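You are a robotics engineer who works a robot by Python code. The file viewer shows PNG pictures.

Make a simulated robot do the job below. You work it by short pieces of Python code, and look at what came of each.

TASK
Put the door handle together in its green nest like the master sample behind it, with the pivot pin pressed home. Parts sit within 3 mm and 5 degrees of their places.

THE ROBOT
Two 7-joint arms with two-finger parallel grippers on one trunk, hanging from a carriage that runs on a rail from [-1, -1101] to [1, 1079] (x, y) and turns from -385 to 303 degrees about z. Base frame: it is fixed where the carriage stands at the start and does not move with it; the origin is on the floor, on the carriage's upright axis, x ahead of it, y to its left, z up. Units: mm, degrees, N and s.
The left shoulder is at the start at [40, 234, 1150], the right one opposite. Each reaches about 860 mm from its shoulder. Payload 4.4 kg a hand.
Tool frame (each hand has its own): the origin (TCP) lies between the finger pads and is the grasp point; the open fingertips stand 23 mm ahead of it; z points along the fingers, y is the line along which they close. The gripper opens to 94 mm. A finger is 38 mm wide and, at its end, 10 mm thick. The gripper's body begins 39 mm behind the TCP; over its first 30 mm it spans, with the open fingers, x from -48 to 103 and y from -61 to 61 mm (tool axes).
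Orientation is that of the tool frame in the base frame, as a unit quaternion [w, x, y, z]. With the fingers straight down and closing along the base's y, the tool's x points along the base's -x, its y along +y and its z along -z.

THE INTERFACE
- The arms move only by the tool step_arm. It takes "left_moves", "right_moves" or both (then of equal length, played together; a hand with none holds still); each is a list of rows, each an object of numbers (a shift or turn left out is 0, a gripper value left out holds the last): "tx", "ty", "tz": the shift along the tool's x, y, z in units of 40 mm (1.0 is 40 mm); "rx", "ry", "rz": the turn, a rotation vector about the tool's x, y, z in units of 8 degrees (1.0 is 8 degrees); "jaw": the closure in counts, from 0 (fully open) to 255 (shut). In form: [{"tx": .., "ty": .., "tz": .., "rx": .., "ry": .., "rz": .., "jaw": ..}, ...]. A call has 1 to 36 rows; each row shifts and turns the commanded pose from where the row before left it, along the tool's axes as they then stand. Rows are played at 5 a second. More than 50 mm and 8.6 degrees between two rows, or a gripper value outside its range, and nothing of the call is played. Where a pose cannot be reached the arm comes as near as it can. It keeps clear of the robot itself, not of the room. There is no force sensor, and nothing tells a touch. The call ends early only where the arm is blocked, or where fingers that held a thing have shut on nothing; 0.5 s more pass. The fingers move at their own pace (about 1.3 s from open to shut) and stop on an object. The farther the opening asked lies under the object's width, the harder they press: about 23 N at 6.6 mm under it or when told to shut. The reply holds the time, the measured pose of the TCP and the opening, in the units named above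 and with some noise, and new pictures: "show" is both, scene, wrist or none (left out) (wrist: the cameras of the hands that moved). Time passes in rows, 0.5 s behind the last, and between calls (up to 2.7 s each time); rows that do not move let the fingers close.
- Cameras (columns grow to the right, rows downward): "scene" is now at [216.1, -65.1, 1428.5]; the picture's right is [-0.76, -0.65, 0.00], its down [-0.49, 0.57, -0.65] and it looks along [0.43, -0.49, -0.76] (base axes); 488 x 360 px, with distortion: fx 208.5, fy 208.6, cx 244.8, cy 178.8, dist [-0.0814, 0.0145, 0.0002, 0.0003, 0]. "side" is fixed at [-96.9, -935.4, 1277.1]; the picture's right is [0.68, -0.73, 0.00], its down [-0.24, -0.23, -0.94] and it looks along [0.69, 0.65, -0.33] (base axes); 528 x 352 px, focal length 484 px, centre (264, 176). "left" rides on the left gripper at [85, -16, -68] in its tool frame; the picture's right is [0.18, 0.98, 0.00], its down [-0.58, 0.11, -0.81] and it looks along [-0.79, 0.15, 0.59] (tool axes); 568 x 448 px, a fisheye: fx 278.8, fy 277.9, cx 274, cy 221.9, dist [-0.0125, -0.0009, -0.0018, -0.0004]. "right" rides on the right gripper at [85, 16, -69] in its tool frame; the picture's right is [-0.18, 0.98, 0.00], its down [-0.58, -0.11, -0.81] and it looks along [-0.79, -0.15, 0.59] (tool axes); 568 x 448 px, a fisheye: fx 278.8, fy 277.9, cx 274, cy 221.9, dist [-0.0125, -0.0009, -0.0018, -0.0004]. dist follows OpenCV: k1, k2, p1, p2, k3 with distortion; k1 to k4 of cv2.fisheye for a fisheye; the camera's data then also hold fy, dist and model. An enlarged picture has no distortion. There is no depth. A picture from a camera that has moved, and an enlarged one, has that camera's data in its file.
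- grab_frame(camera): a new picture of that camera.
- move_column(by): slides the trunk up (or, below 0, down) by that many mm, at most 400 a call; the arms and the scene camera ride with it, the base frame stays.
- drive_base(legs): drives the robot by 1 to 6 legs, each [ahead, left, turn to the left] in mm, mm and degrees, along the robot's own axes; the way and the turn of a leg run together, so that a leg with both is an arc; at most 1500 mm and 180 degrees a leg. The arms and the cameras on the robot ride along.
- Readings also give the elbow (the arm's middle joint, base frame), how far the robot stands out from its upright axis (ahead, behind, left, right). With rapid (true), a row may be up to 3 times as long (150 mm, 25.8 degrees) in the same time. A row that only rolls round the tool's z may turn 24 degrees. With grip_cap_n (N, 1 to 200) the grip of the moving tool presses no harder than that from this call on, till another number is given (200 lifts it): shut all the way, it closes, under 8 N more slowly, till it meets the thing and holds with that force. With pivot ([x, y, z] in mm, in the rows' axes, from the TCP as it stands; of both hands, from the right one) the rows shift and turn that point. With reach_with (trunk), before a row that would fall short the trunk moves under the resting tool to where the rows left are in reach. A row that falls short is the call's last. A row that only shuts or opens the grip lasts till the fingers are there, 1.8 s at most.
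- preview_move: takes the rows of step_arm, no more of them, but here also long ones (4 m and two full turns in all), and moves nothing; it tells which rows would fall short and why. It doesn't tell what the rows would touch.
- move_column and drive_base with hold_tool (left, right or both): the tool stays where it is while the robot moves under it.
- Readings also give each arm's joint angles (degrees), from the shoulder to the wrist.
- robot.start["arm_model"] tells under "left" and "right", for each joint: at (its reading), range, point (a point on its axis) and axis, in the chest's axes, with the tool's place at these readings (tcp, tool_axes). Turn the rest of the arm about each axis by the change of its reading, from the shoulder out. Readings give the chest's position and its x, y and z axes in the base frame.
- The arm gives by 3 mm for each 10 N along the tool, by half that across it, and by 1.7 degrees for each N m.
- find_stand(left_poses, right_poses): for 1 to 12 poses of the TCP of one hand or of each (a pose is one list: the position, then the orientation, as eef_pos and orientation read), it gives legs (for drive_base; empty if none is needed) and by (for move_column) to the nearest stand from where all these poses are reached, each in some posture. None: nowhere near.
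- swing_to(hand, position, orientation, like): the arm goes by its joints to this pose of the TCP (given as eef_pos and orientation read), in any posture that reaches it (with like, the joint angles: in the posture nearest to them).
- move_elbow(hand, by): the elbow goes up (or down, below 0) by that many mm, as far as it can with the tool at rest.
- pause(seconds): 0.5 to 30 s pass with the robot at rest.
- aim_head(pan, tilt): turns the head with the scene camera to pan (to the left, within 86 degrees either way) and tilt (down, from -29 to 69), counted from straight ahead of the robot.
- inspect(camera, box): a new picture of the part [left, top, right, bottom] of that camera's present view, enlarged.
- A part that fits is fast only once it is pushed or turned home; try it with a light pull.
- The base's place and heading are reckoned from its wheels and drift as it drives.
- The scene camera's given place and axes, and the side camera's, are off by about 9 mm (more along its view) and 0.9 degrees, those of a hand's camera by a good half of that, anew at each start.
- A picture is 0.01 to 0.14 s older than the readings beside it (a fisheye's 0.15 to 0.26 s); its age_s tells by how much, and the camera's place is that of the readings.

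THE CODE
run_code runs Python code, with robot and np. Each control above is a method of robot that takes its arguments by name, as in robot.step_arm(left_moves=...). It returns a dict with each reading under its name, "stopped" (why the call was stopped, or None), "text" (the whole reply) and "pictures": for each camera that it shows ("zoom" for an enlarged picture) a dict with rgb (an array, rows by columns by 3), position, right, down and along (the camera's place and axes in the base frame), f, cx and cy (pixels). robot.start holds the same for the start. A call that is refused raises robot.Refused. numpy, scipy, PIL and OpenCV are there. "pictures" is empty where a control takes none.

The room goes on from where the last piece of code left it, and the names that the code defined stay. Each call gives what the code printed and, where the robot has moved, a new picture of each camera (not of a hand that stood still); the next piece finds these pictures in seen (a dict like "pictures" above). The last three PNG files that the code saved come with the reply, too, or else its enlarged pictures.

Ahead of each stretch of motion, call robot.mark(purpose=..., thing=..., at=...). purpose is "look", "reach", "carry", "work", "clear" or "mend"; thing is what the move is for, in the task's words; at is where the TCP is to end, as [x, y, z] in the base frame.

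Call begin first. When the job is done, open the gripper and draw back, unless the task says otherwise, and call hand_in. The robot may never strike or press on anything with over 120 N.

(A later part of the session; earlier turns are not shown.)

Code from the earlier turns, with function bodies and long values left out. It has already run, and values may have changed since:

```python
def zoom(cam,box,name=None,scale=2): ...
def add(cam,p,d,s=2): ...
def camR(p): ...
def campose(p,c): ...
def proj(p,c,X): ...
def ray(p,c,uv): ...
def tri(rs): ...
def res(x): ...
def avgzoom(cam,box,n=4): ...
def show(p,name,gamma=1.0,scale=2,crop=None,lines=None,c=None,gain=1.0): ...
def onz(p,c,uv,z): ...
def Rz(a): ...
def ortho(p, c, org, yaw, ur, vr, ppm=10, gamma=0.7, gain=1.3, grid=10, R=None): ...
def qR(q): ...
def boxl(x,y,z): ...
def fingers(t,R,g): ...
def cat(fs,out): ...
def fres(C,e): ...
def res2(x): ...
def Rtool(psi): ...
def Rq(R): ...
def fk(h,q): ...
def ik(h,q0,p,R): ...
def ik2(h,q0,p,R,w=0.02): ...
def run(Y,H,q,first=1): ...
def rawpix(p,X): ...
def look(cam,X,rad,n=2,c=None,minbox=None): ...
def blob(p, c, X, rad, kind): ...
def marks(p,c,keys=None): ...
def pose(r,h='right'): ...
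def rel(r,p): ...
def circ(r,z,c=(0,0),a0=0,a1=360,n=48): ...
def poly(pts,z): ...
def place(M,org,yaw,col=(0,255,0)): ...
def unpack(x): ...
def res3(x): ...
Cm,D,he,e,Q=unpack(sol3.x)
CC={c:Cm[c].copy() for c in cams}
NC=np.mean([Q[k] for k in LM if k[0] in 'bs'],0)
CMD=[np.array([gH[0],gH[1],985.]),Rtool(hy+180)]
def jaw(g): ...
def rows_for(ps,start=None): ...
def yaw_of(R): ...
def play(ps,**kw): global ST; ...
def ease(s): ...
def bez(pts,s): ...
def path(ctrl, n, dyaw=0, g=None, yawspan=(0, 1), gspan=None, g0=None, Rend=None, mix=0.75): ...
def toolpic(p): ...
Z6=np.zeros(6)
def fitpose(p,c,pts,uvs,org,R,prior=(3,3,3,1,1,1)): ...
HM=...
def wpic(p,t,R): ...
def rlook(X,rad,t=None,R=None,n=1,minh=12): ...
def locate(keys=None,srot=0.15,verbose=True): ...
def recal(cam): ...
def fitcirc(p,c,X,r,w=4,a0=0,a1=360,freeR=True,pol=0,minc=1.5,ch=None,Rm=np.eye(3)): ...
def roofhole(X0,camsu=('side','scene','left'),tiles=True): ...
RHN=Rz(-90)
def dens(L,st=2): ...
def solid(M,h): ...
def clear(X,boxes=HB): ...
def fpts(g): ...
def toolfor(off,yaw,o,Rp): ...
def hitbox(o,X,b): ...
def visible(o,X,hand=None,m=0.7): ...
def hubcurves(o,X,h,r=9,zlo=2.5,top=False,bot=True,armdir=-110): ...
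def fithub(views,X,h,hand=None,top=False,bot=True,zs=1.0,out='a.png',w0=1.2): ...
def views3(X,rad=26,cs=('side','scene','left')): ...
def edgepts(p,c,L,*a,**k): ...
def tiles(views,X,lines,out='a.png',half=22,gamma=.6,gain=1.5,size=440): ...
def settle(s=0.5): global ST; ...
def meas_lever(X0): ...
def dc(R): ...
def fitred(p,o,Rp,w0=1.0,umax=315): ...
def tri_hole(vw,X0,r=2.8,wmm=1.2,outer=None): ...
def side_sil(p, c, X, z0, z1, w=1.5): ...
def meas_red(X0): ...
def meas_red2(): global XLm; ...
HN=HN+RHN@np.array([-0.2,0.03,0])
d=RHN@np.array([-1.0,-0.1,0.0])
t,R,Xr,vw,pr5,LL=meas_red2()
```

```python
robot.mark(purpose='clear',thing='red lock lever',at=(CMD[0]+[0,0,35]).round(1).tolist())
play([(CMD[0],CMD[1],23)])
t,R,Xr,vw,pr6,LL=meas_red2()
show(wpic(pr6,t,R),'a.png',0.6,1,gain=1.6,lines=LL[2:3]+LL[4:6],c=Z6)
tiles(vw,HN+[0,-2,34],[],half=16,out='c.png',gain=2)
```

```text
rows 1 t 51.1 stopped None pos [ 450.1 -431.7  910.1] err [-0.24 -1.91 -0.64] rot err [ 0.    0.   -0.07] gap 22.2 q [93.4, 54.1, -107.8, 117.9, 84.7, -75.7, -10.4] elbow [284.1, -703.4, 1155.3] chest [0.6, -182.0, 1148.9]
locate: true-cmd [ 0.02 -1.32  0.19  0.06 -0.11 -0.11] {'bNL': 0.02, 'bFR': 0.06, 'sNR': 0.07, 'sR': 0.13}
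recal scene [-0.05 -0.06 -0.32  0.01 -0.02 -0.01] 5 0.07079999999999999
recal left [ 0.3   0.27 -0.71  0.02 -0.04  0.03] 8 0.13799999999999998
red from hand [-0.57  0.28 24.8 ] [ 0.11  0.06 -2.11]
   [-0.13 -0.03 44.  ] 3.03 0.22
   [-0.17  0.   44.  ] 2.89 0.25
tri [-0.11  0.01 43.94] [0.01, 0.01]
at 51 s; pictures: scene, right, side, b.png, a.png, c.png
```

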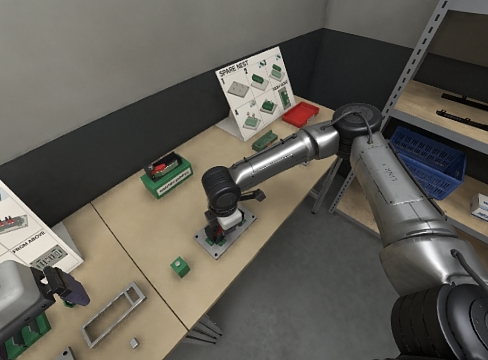

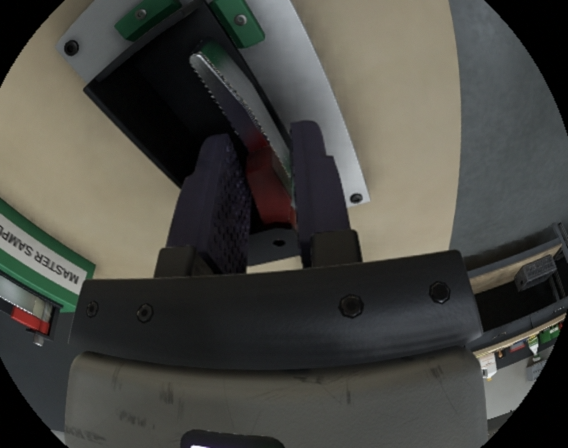

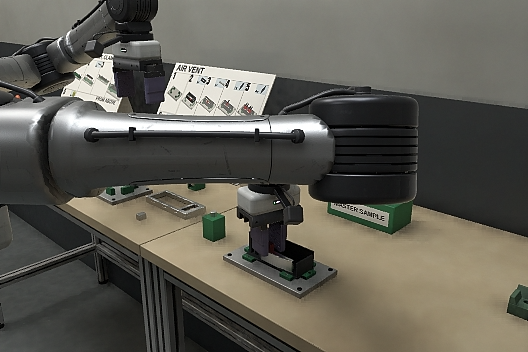

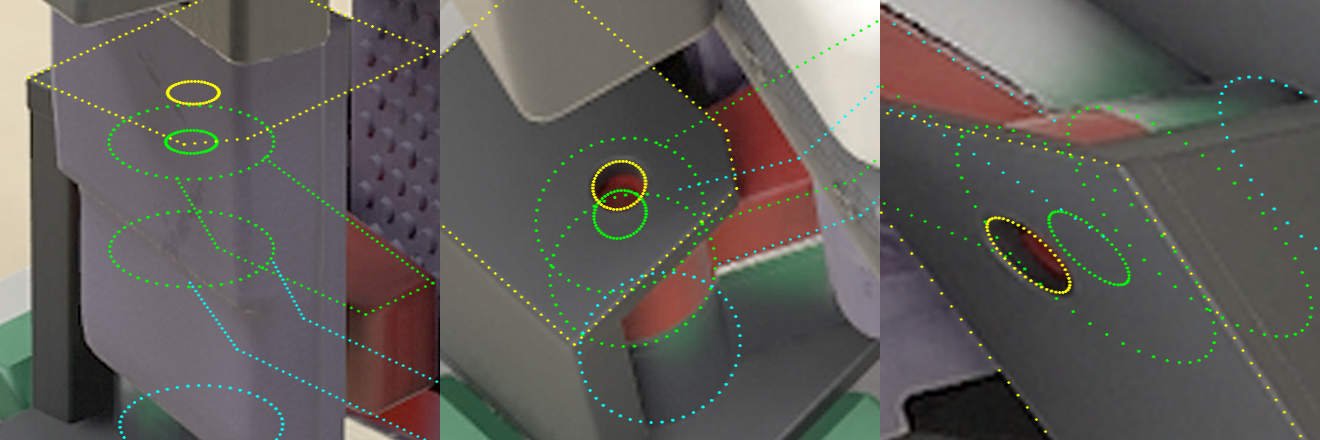

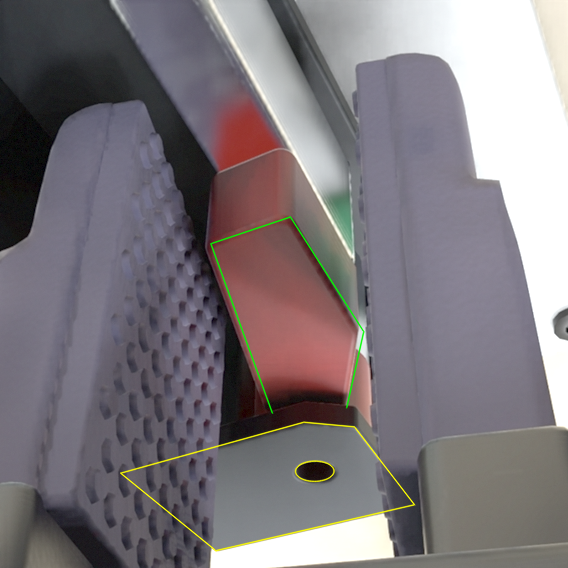

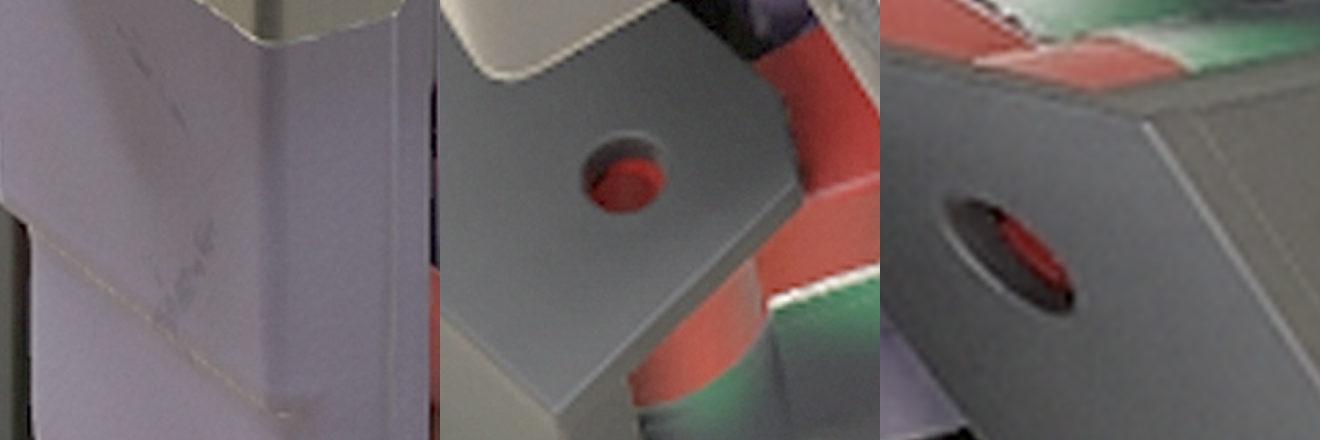

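```python
HN=HN+RHN@np.array([-0.12,0.0,0])
PIN=np.array([465.0,-270.95,895.9]); RP=Rtool(224)
gP=PIN+[0,0,2.6+23]; gPc=gP-[-0.2,-0.6,1.0]
ps=path([CMD[0]+[0,-2,42],CMD[0]+[0,-2,55],gPc+[0,0,45],gPc+[0,0,28],gPc+[0,0,12],gPc],16,dyaw=224-yaw_of(CMD[1]),yawspan=(0.22,0.7),g=28,g0=23,gspan=(0.25,0.3),Rend=RP)
print([(p_.round().tolist(),float(clear(fpts(g_)@R_.T+p_+[0,-1.3,0.2])[0])) for p_,R_,g_ in ps])
robot.mark(purpose='reach',thing='pivot pin',at=gP.round(1).tolist())
play(ps); settle()
PM=[circ(6.3,10),circ(6.3,0)]
GM=[np.array([Q[k] for k in ('gNL','gNR','gFR','gFL','gNL','gbNL','gbNR','gNR')])]
pp1=wpic(avgzoom('right',[170,70,350,250],2),gP,RP)
show(pp1,'a.png',0.7,2,gain=1.3,lines=place(PM,PIN,0)+[(GM[0],(255,255,0))],c=Z6)
recal('scene'); recal('left')
vw=views3(HN+[0,0,28],34); X2,_=tri_hole(vw,HN+[0,0,44],2.95,0.8)
tiles(vw,HN+[0,-4,26],place([circ(9,3.6),circ(9,25.6),circ(2.8,38.6)],HN,-92)+place(HM[:2],HN,-90,(255,255,0)),half=26,out='b.png')
show(look('side',NC+[0,0,22],62),'c.png',0.7,2,gain=1.4)
```

```text
[([450.0, -430.0, 917.0], 7.3), ([450.0, -430.0, 925.0], 7.0), ([451.0, -427.0, 935.0], 8.2), ([451.0, -419.0, 944.0], 16.0), ([453.0, -404.0, 951.0], 23.1), ([455.0, -381.0, 955.0], 27.7), ([458.0, -353.0, 957.0], 29.4), ([460.0, -326.0, 956.0], 37.5), ([462.0, -303.0, 952.0], 53.3), ([464.0, -286.0, 947.0], 66.2), ([465.0, -277.0, 941.0], 70.6), ([465.0, -272.0, 935.0], 68.7), ([465.0, -271.0, 930.0], 65.9), ([465.0, -270.0, 925.0], 63.2), ([465.0, -270.0, 922.0], 61.3), ([465.0, -270.0, 920.0], 60.2)]
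rows 16 t 54.6 stopped None pos [ 462.5 -269.5  919.9] err [-2.7   0.85 -0.6 ] rot err [ 0.04 -0.11  0.2 ] gap 28.6 q [93.4, 29.9, -105.6, 110.4, 87.9, -76.0, 36.3] elbow [381.8, -576.7, 1162.9] chest [0.8, -182.4, 1148.9]
t 55.1 err [-2.4   0.65 -0.7 ] [ 0.04 -0.11  0.2 ] gap 28.6
recal scene [ 0.12 -0.02 -0.3   0.01 -0.04 -0.02] 6 0.05039999999999999
recal left [-0.17 -0.15 -0.22  0.04 -0.03  0.01] 4 0.0096
   [ 0.22 -0.24 44.  ] 2.85 0.22
   [ 0.04 -0.13 44.  ] 3.1 0.26
   [-0.1  -0.14 44.  ] 2.94 0.0
tri [ 0.05 -0.08 43.88] [0.01, 0.02, 0.02]
at 55 s; pictures: scene, right, side, a.png, b.png, c.png
```

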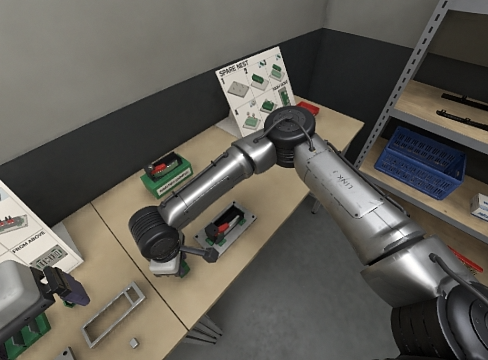

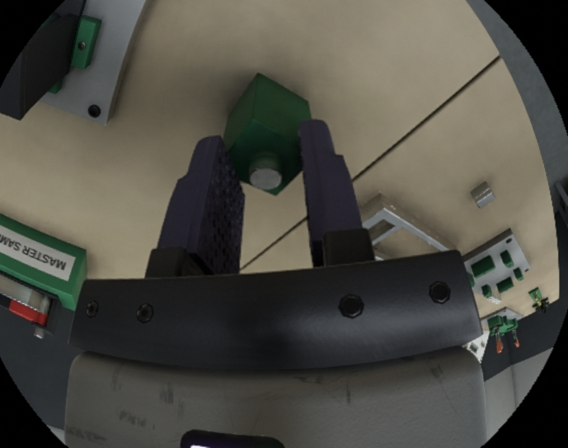

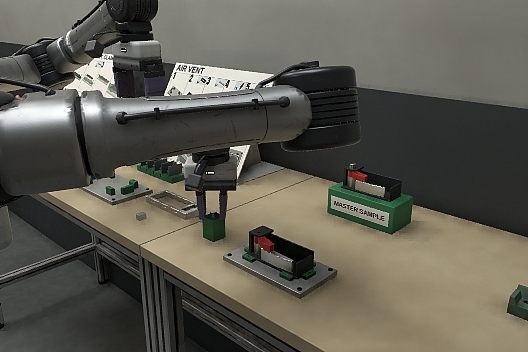

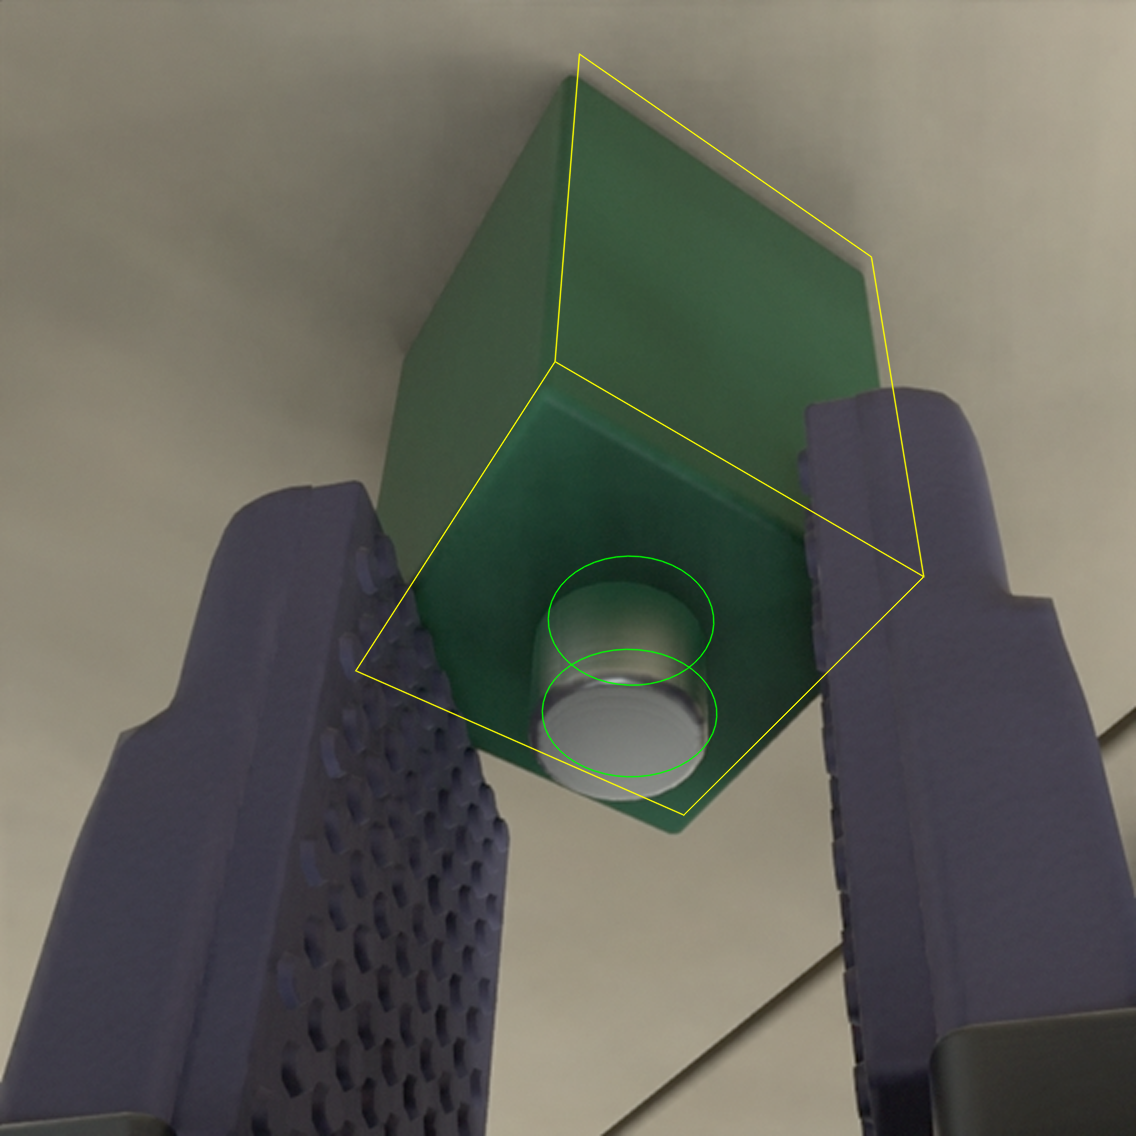

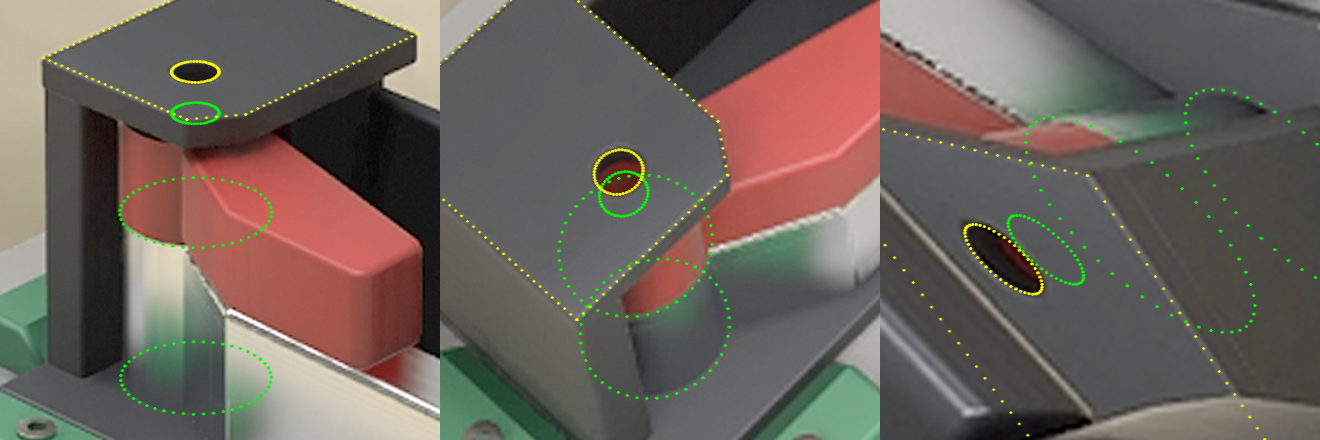

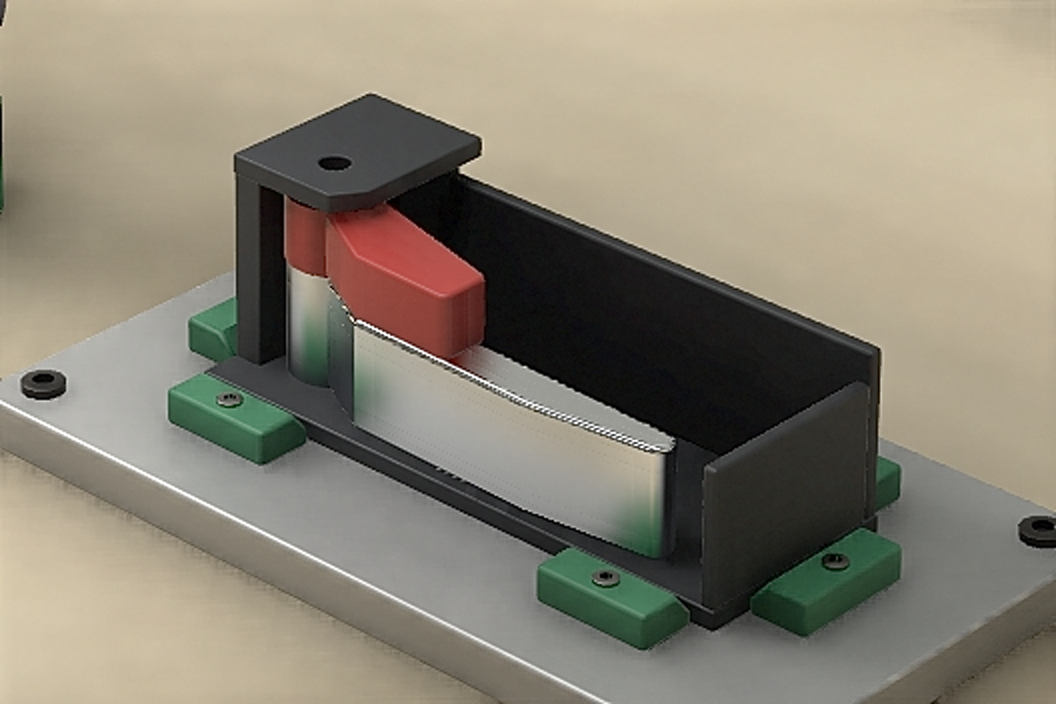

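```python
d_=dict(gNR=(546,391),gbNR=(570,72),gbNL=(863,272),gFL=(677,836))
o_,_=fitpose(toolpic(pp1),Z6,[Q[k]-PIN for k in d_]+[np.array([0,0,10.1])],np.array(list(d_.values())+[(620,738)])/2,(PIN-gP)@RP,RP.T,prior=(5,5,5,.1,.1,.2)); print(o_)
t,R=locate(['bFL','sFL'],srot=0.15); print((PIN-t)@R)
pS=look('side',PIN+[0,0,10],30,3)
show(pS,'a.png',0.6,2,gain=1.5,lines=place(PM,PIN,0)+fingers(PIN-RP@o_,RP,28.6),c=CC['side'])
```

```text
fit [-0.76 -0.81 -1.47  0.04  0.07 -0.05] rms 0.9
[-0.76 -0.81 24.13]
locate: true-cmd [-0.91 -0.57 -0.55  0.04 -0.1   0.19] {'bFL': 0.0}
[-0.44 -0.5  24.05]
at 55 s; pictures: a.png
```

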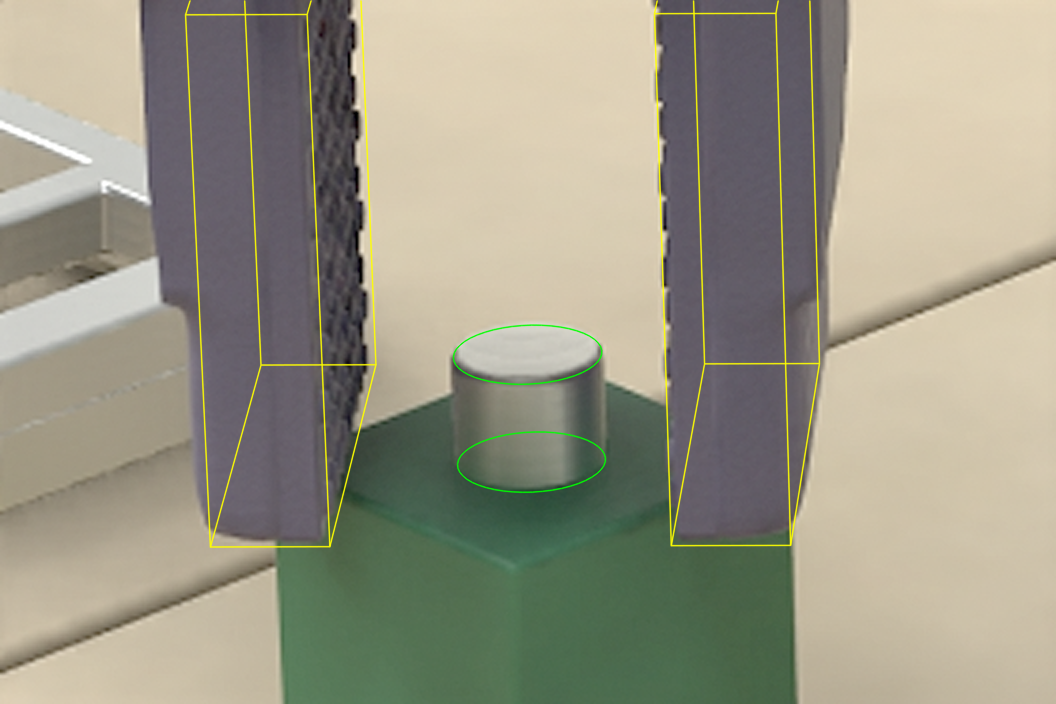

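```python
tg=CMD[0]+CMD[1]@np.array([-0.7,-0.8,-1.6])
play([(tg,CMD[1],22),(tg,CMD[1],17),(tg,CMD[1],0),(tg,CMD[1],0)])
pp2=avgzoom('right',[170,70,350,250],2)
t,R=locate(['bFL','sFL'],srot=0.15); print((PIN-t)@R); oP=(PIN-t)@R
pS=look('side',PIN+[0,0,10],30,3)
PM=[circ(6.5,10),circ(6.5,0)]
show(pS,'d.png',0.6,1,gain=1.5,lines=place(PM,PIN,0)+fingers(t,R,13),c=CC['side'])
show(wpic(pp2,t,R),'e.png',0.7,1,gain=1.3,lines=place(PM,PIN,0)+[(GM[0],(255,255,0))],c=Z6); cat(['d.png','e.png'],'a.png')
```

```text
rows 4 t 56.4 stopped None pos [ 464.1 -270.6  920.8] err [-2.16 -0.16 -1.3 ] rot err [ 0.04 -0.11  0.2 ] gap 11.6 q [93.5, 30.1, -105.5, 110.3, 88.0, -76.0, 36.0] elbow [379.9, -578.4, 1162.3] chest [0.9, -182.4, 1148.9]
locate: true-cmd [-1.48 -1.29 -0.71  0.04 -0.1   0.19] {'bFL': 0.0}
[-0.66  0.42 25.49]
at 56 s; pictures: scene, right, side, a.png
```

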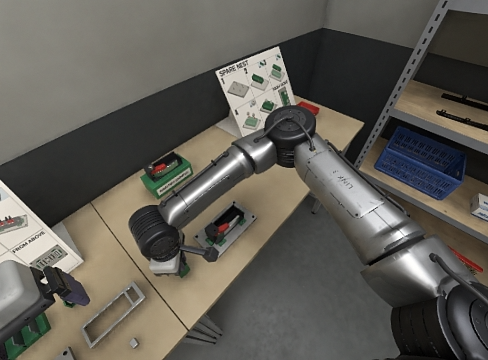

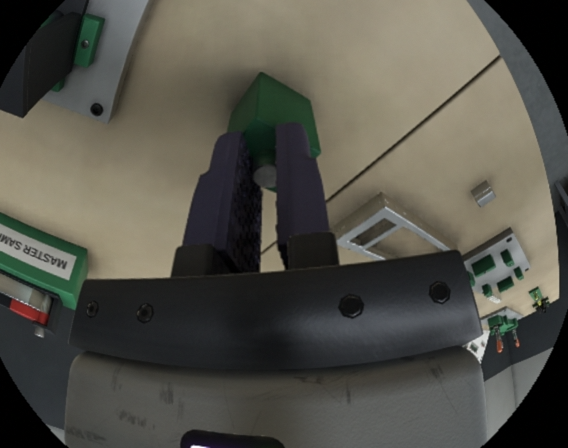

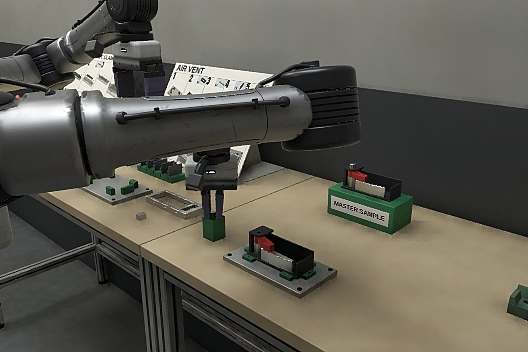

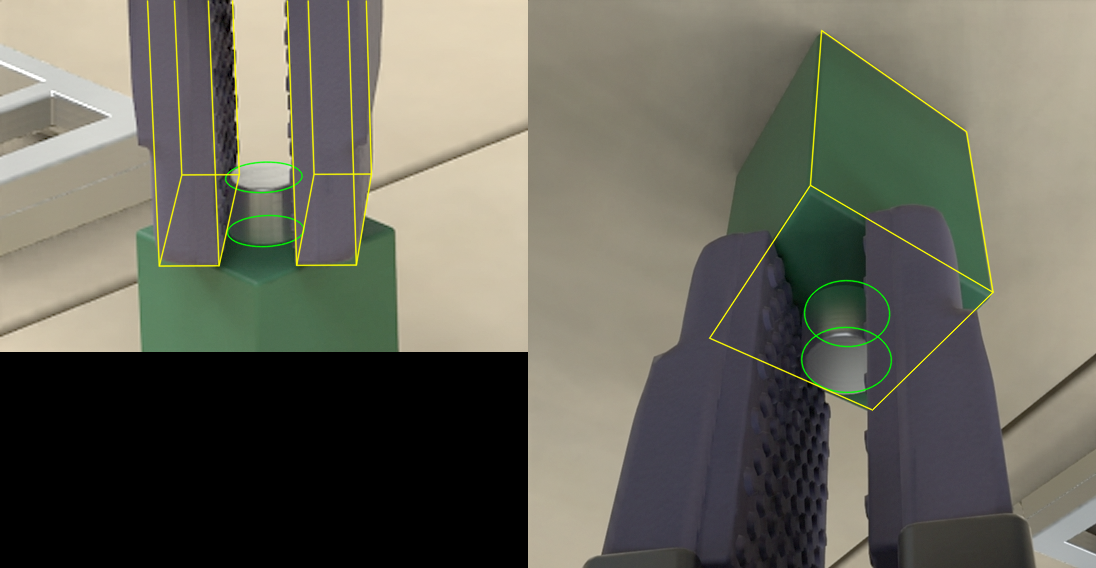

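```python
oP=np.array([-0.8,0.1,25.5])
tH=HN+[0,0,44+8+44]-RP@oP; tHc=tH-[-0.3,-1.0,0.5]
c0=CMD[0].copy(); ps=[(c0+[0,0,z],CMD[1],None) for z in np.cumsum([2,4,6,7,8,8,8,8])]
top=ps[-1][0]
for i in range(1,12):
    u=i/11; s=0.55*u+0.45*ease(u); s=1-(1-s)**1.35
    ps.append((bez([top,top+[0,0,20],tHc+[0,30,12],tHc+[0,0,8],tHc],s),CMD[1],None))
print([(p_-c0).round(1).tolist() for p_,_,_ in ps])
robot.mark(purpose='carry',thing='pivot pin to the housing bore',at=tH.round(1).tolist())
play(ps); settle()
t,R=locate(srot=0.3); recal('scene'); recal('left')
Xp=t+R@oP; print((Xp-HN)@RHN)
PINM=PM+[circ(2.5,-44),np.array([[0,0,0],[0,0,-44.]])]
LL=place(PINM,Xp,0)+place(HM[:2],HN,-90,(255,255,0))
vw=views3(HN+[0,0,66],42); pp3=rlook(HN+[0,0,66],42,t,R,3)
tiles([vw[0],vw[1],(pp3,Z6)],HN+[0,0,68],LL,half=36,out='a.png',gamma=.7,gain=1.3)
show(vw[0][0],'b.png',0.7,2,gain=1.3)
```

```text
[[0.0, 0.0, 2.0], [0.0, 0.0, 6.0], [0.0, 0.0, 12.0], [0.0, 0.0, 19.0], [0.0, 0.0, 27.0], [0.0, 0.0, 35.0], [0.0, 0.0, 43.0], [0.0, 0.0, 51.0], [-0.2, -3.4, 56.7], [-0.7, -15.5, 62.1], [-1.6, -35.9, 66.0], [-2.7, -60.4, 68.1], [-3.6, -84.0, 68.4], [-4.2, -102.8, 67.4], [-4.5, -115.3, 65.7], [-4.7, -122.0, 63.7], [-4.7, -124.9, 61.8], [-4.7, -125.8, 60.4], [-4.7, -125.8, 59.7]]
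rows 19 t 60.6 stopped None pos [ 461.8 -398.1  983.3] err [ 0.26 -1.81  1.5 ] rot err [ 0.04 -0.11  0.2 ] gap 11.6 q [99.7, 49.7, -102.9, 117.2, 93.0, -82.2, 22.5] elbow [301.9, -678.9, 1186.8] chest [0.9, -182.4, 1148.8]
t 61.1 err [ 0.26 -1.81  1.5 ] [ 0.04 -0.11  0.2 ] gap 11.6
locate: true-cmd [-0.82 -1.06  1.99 -0.03 -0.15  0.26] {'bNL': 0.04, 'bFR': 0.02, 'sNL': 0.07}
recal scene [-0.11 -0.17 -0.26 -0.01 -0.01 -0.02] 7 0.0648
recal left [ 0.11  0.07 -0.83 -0.01 -0.    0.01] 10 0.108
[ 0.07 -0.46 97.49]
at 61 s; pictures: scene, right, side, a.png, b.png
```

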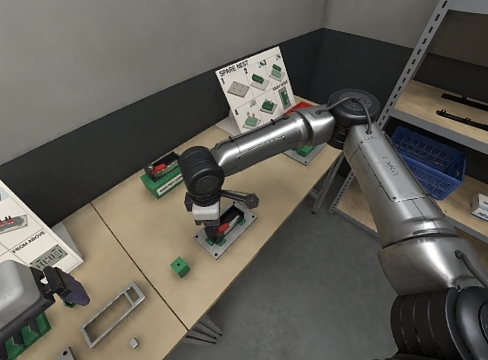

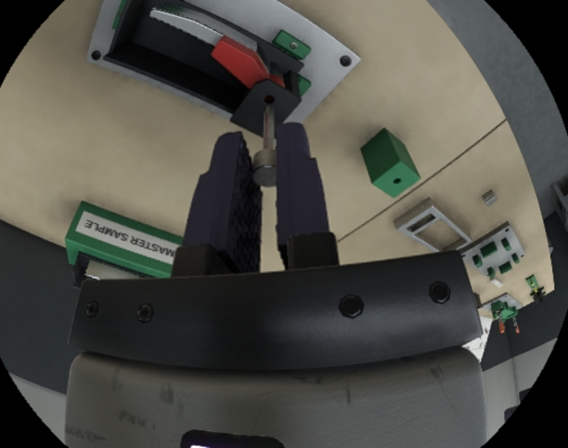

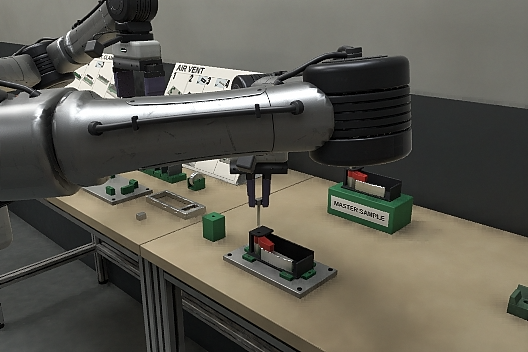

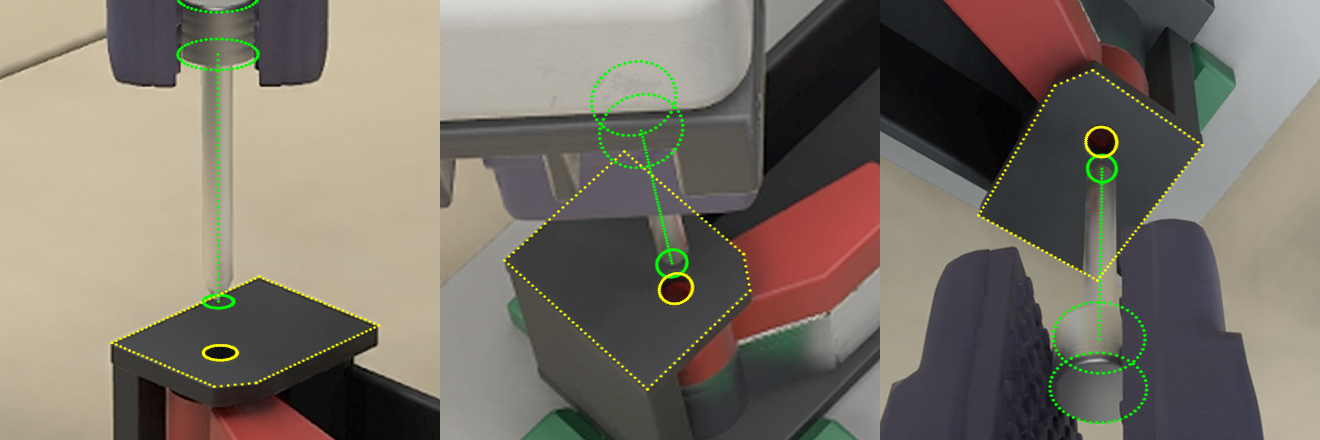

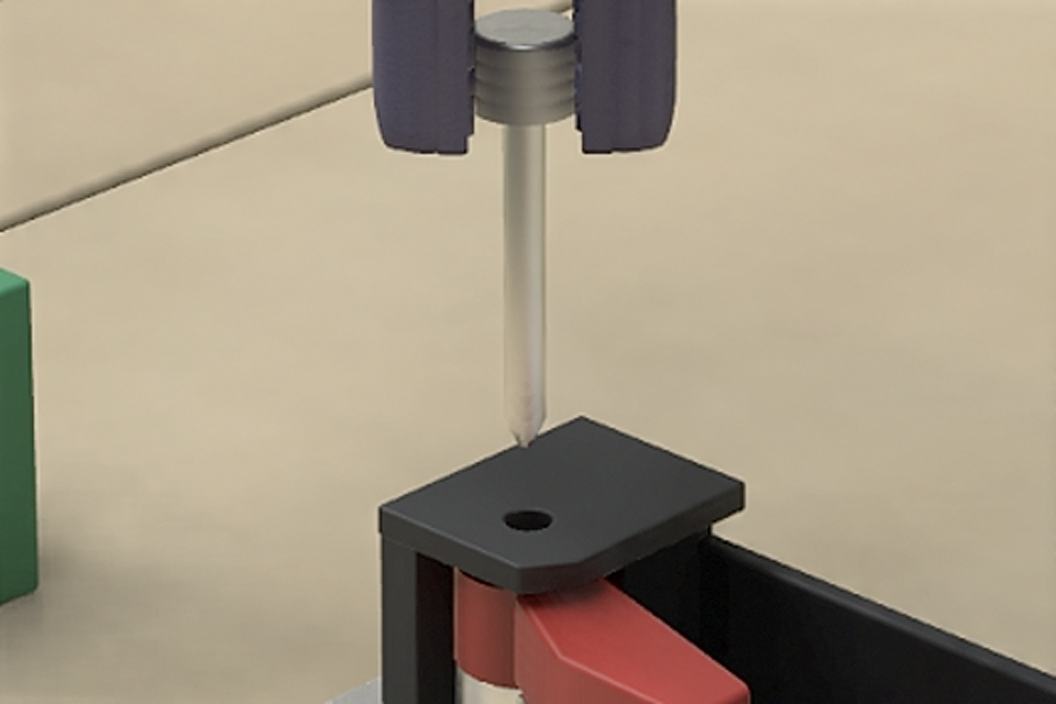

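```python
c0=CMD[0]+RHN@np.array([0,0.4,0])
robot.mark(purpose='work',thing='pivot pin through housing and levers',at=(c0-[0,0,46]).round(1).tolist())
ps=[(c0-[0,0,z],CMD[1],None) for z in np.cumsum([2,3.5,3.5,3,3,3,3.5,3.5,3,3,3.5,4,3.5,2.5,1.5])]
play(ps); settle()
def meas_pin():
    t,R=locate(srot=0.3); recal('scene')
    Xp=t+R@oP; print('head underside',(Xp-HN)@RHN)
    LL=place(PM,Xp,0)+place(HM[:1],HN,-90,(255,255,0))
    ps_=look('side',HN+[0,-10,32],46,3); pp=rlook(HN+[0,0,46],34,t,R,3)
    tiles([(ps_,CC['side']),(pp,Z6)],HN+[0,0,46],LL,half=24,out='a.png',gamma=.6,gain=1.5,size=560)
    return t,R,ps_,pp
t,R,ps_,pp=meas_pin()
```

```text
rows 15 t 64.4 stopped None pos [ 461.7 -397.   941.9] err [-0.24 -0.71  6.1 ] rot err [ 0.23 -0.28  0.41] gap 11.7 q [96.1, 49.0, -105.6, 116.5, 88.6, -78.1, 23.0] elbow [309.6, -680.6, 1168.3] chest [1.3, -182.5, 1148.8]
t 64.9 err [-0.34 -0.81  5.9 ] [ 0.23 -0.28  0.41] gap 11.7
locate: true-cmd [-0.15 -0.58  6.    0.21 -0.31  0.31] {'bNL': 0.05, 'bFR': 0.01, 'sNL': 0.06}
recal scene [-0.12  0.08 -0.63  0.02 -0.03 -0.07] 5 0.1032
head underside [-0.52  0.68 55.5 ]
at 65 s; pictures: scene, right, side, a.png
```

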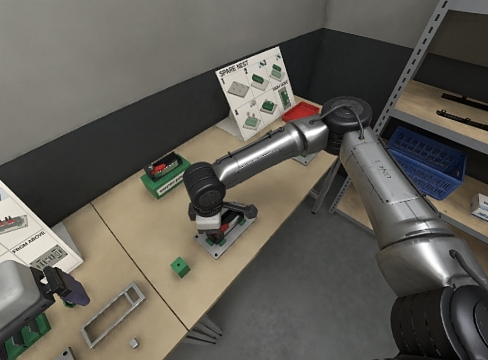

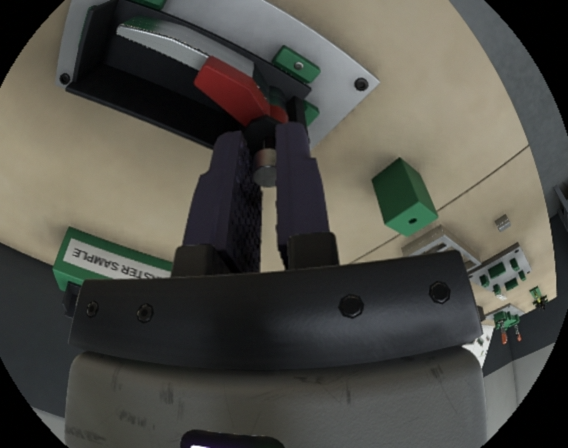

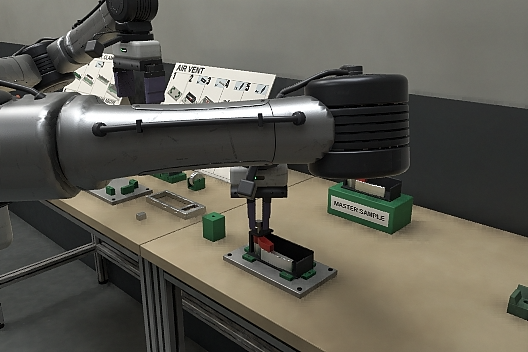

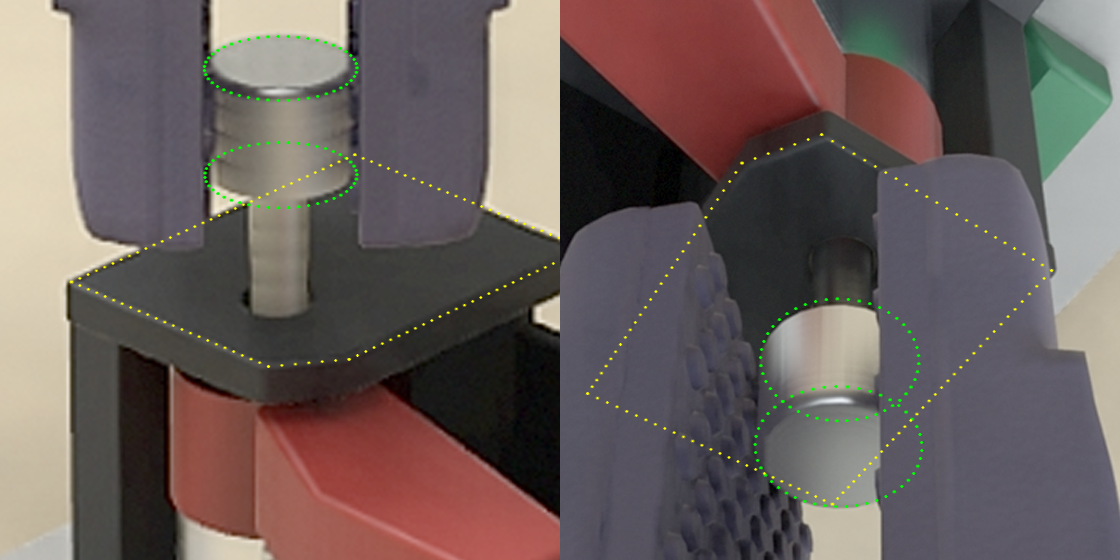

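```python
c0=CMD[0].copy()
robot.mark(purpose='work',thing='press the pivot pin home',at=(HN+[0,0,44]-RP@oP).round(1).tolist())
ps=[(c0-[0,0,z],CMD[1],None) for z in np.cumsum([1.5,2,2,2,2,2,1.5,1])]
play(ps); settle()
t,R,ps_,pp=meas_pin()
```

```text
rows 8 t 66.8 stopped None pos [ 461.6 -396.7  927.1] err [-0.34 -0.41  5.3 ] rot err [ 0.3  -0.13  0.41] gap 11.7 q [94.6, 48.8, -106.1, 116.1, 87.2, -77.1, 23.1] elbow [309.3, -677.2, 1162.0] chest [1.1, -182.8, 1148.8]
t 67.3 err [-0.34 -0.41  5.3 ] [ 0.3  -0.13  0.41] gap 11.7
locate: true-cmd [ 0.07 -0.5   6.23  0.38 -0.11  0.32] {'bNL': 0.05, 'sNL': 0.05}
recal scene [-0.23 -0.03 -0.52  0.01 -0.02 -0.07] 6 0.1092
head underside [-0.67  0.81 41.73]
at 67 s; pictures: scene, right, side, a.png
```

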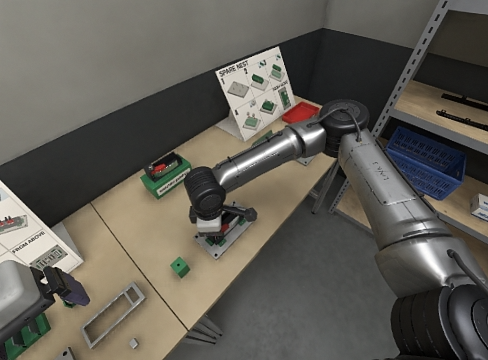

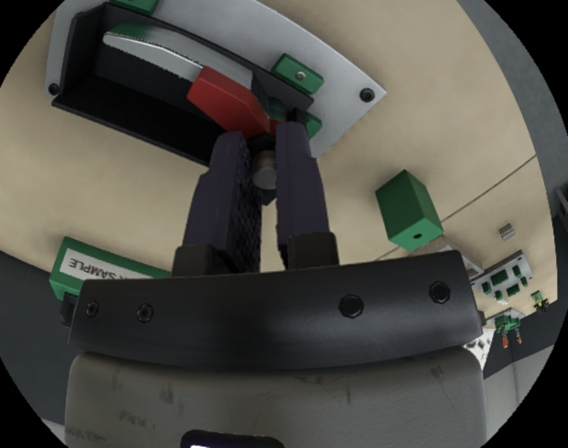

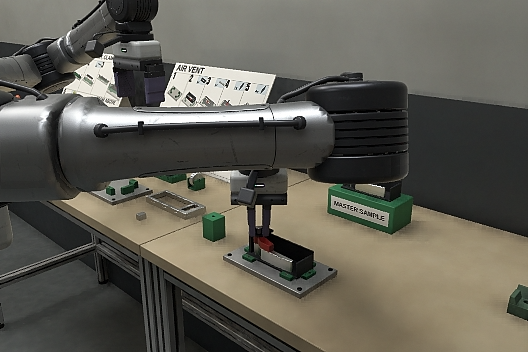

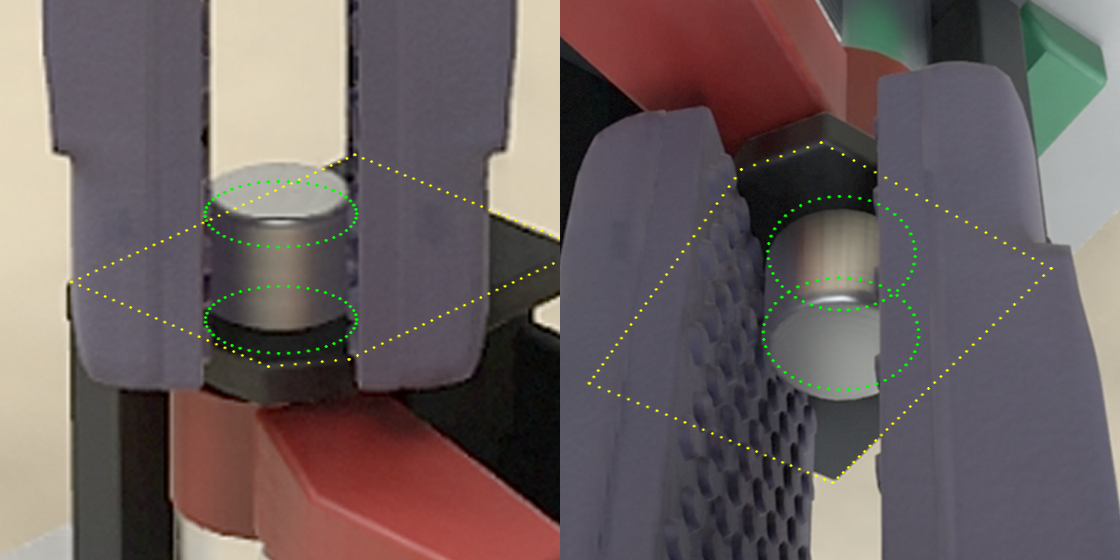

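```python
def pin_tiles(out='a.png'):
    MO=np.r_[Q['mP'][:2],Q['mFE'][2]-43.9]
    pa=look('side',HN+[0,0,46],22,4); pb=look('side',MO+[0,0,46],22,4)
    tiles([(pa,CC['side'])],HN+[0,0,46],place([circ(6.5,44),circ(6.5,54)],HN,0)+place(HM[:1],HN,-90,(255,255,0)),half=20,out='d.png',size=560)
    tiles([(pb,CC['side'])],MO+[0,0,46],place([circ(6.5,44),circ(6.5,54)],MO,0)+place(HM[:1],MO,-90,(255,255,0)),half=20,out='e.png',size=560)
    cat(['d.png','e.png'],out); return pa,pb,MO
pa,pb,MO=pin_tiles()
tiles([(pp,Z6)],HN+[0,0,46],place([circ(6.5,44),circ(6.5,54)],HN,0),half=14,out='b.png',size=560)
```

```text
at 67 s; pictures: a.png, b.png
```

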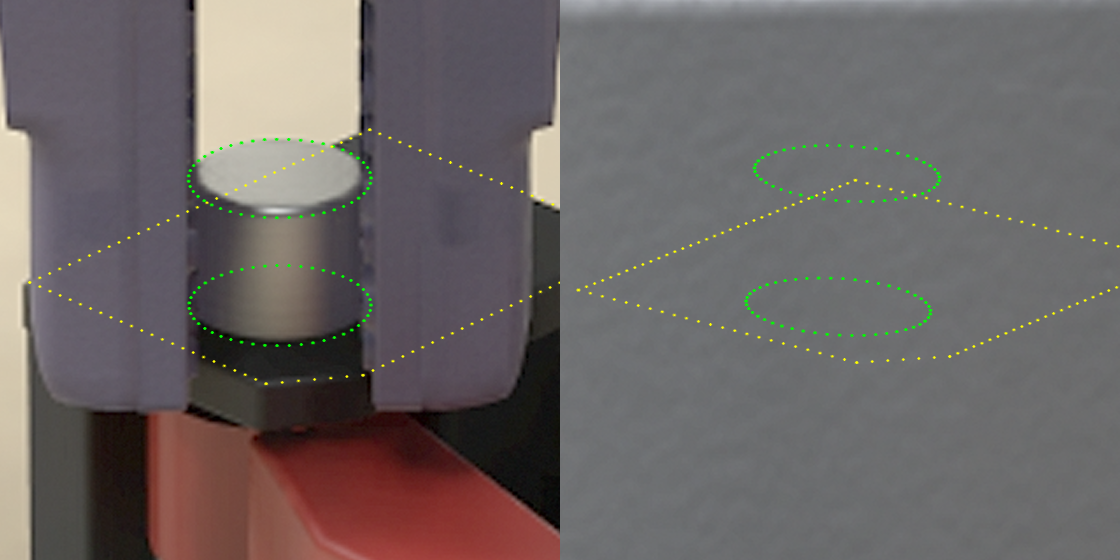

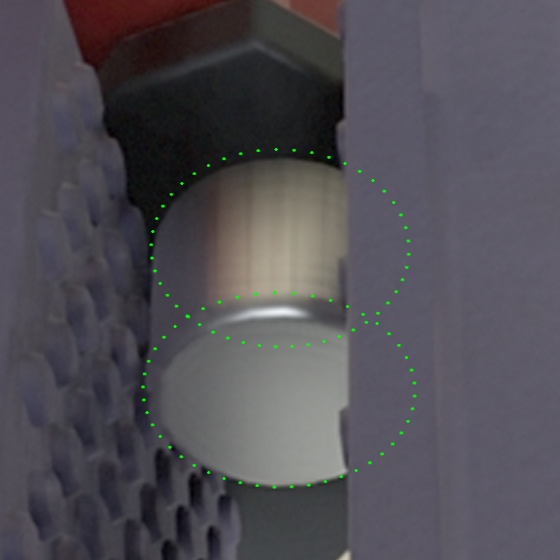

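```python
c0=CMD[0].copy()
robot.mark(purpose='work',thing='light pull on the pivot pin',at=(t+[0,0,2]).round(1).tolist())
play([(c0+[0,0,z],CMD[1],None) for z in (2,4,5.5,6.5)]); settle()
t,R=locate(srot=0.3); print((t+R@oP-HN)@RHN)
pa2=look('side',HN+[0,0,46],22,4); pw2=look('side',NC+[0,0,22],62,2)
LLp=place([circ(6.5,44),circ(6.5,54)],HN,0)+place(HM[:1],HN,-90,(255,255,0))
tiles([(pa,CC['side']),(pa2,CC['side'])],HN+[0,0,46],LLp,half=20,out='a.png',size=560)
show(pw2,'b.png',0.7,2,gain=1.4)
```

```text
rows 4 t 68.3 stopped None pos [ 461.2 -396.8  927.1] err [-0.74 -0.51 -1.2 ] rot err [ 0.19 -0.17  0.41] gap 11.7 q [94.6, 48.9, -106.0, 116.3, 87.1, -77.2, 23.2] elbow [312.6, -681.5, 1163.5] chest [1.2, -182.3, 1148.7]
t 68.8 err [-0.74 -0.61 -1.2 ] [ 0.23 -0.28  0.41] gap 11.7
locate: true-cmd [-0.52 -0.83  0.09  0.29 -0.27  0.29] {'bNL': 0.05, 'sNL': 0.05}
[-0.3  0.3 42.1]
at 69 s; pictures: scene, side, a.png, b.png
```

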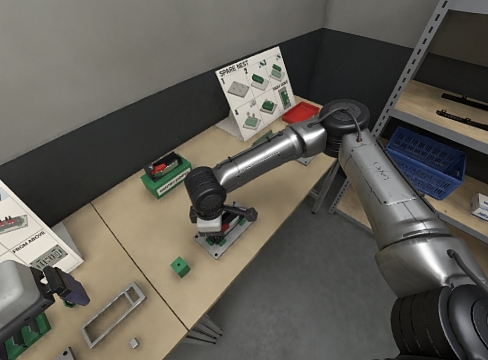

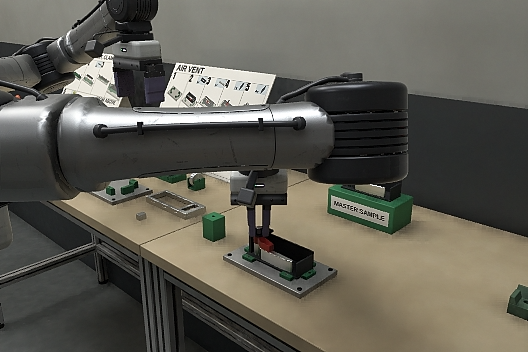

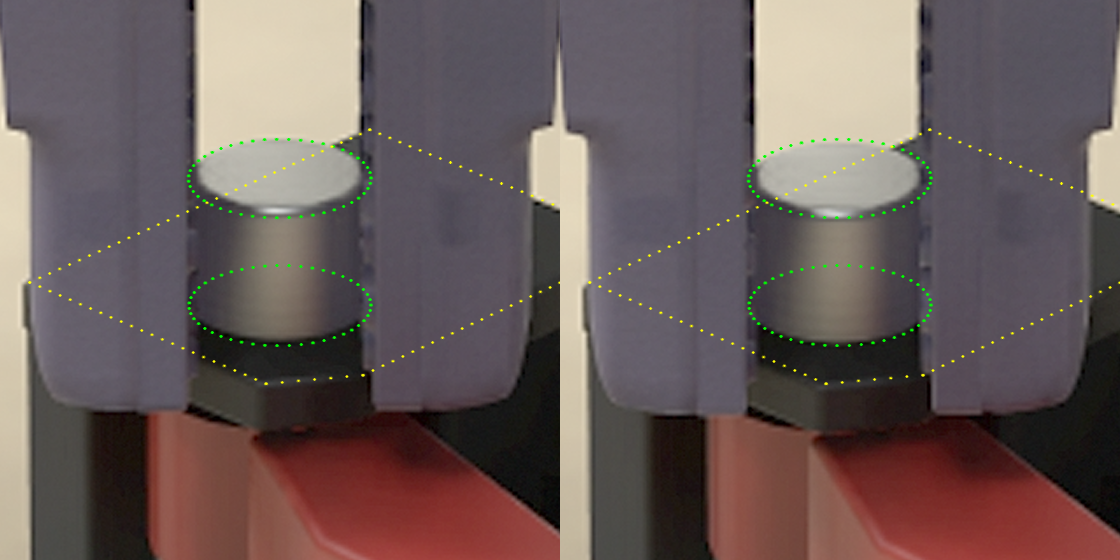

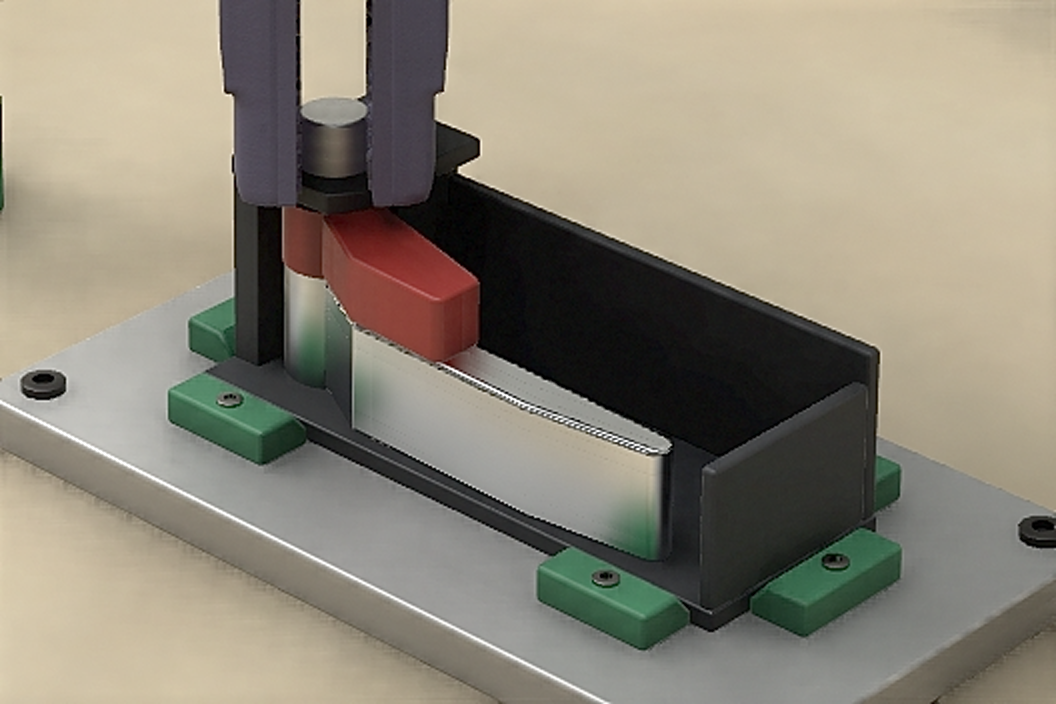

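```python
c1=CMD[0].copy()
play([(c1+[0,0,z],CMD[1],None) for z in (1.2,2.5)]); settle()
t,R=locate(srot=0.3); print((t+R@oP-HN)@RHN)
pa3=look('side',HN+[0,0,46],22,4); pw3=look('side',NC+[0,0,22],62,2)
tiles([(pa2,CC['side']),(pa3,CC['side'])],HN+[0,0,46],LLp,half=20,out='a.png',size=560)
show(pw3,'b.png',0.7,2,gain=1.4)
```

```text
rows 2 t 69.9 stopped None pos [ 461.  -396.8  930. ] err [-0.94 -0.51 -0.8 ] rot err [ 0.04 -0.11  0.31] gap 11.7 q [94.8, 49.0, -105.9, 116.3, 87.4, -77.5, 23.2] elbow [310.2, -677.6, 1163.9] chest [0.9, -182.4, 1148.8]
t 70.4 err [-0.94 -0.51 -0.8 ] [ 0.04 -0.11  0.31] gap 11.7
locate: true-cmd [-1.05 -1.05  0.28  0.09 -0.1   0.2 ] {'bNL': 0.05, 'sNL': 0.05}
[ 0.01 -0.31 44.79]
at 70 s; pictures: scene, side, a.png, b.png
```

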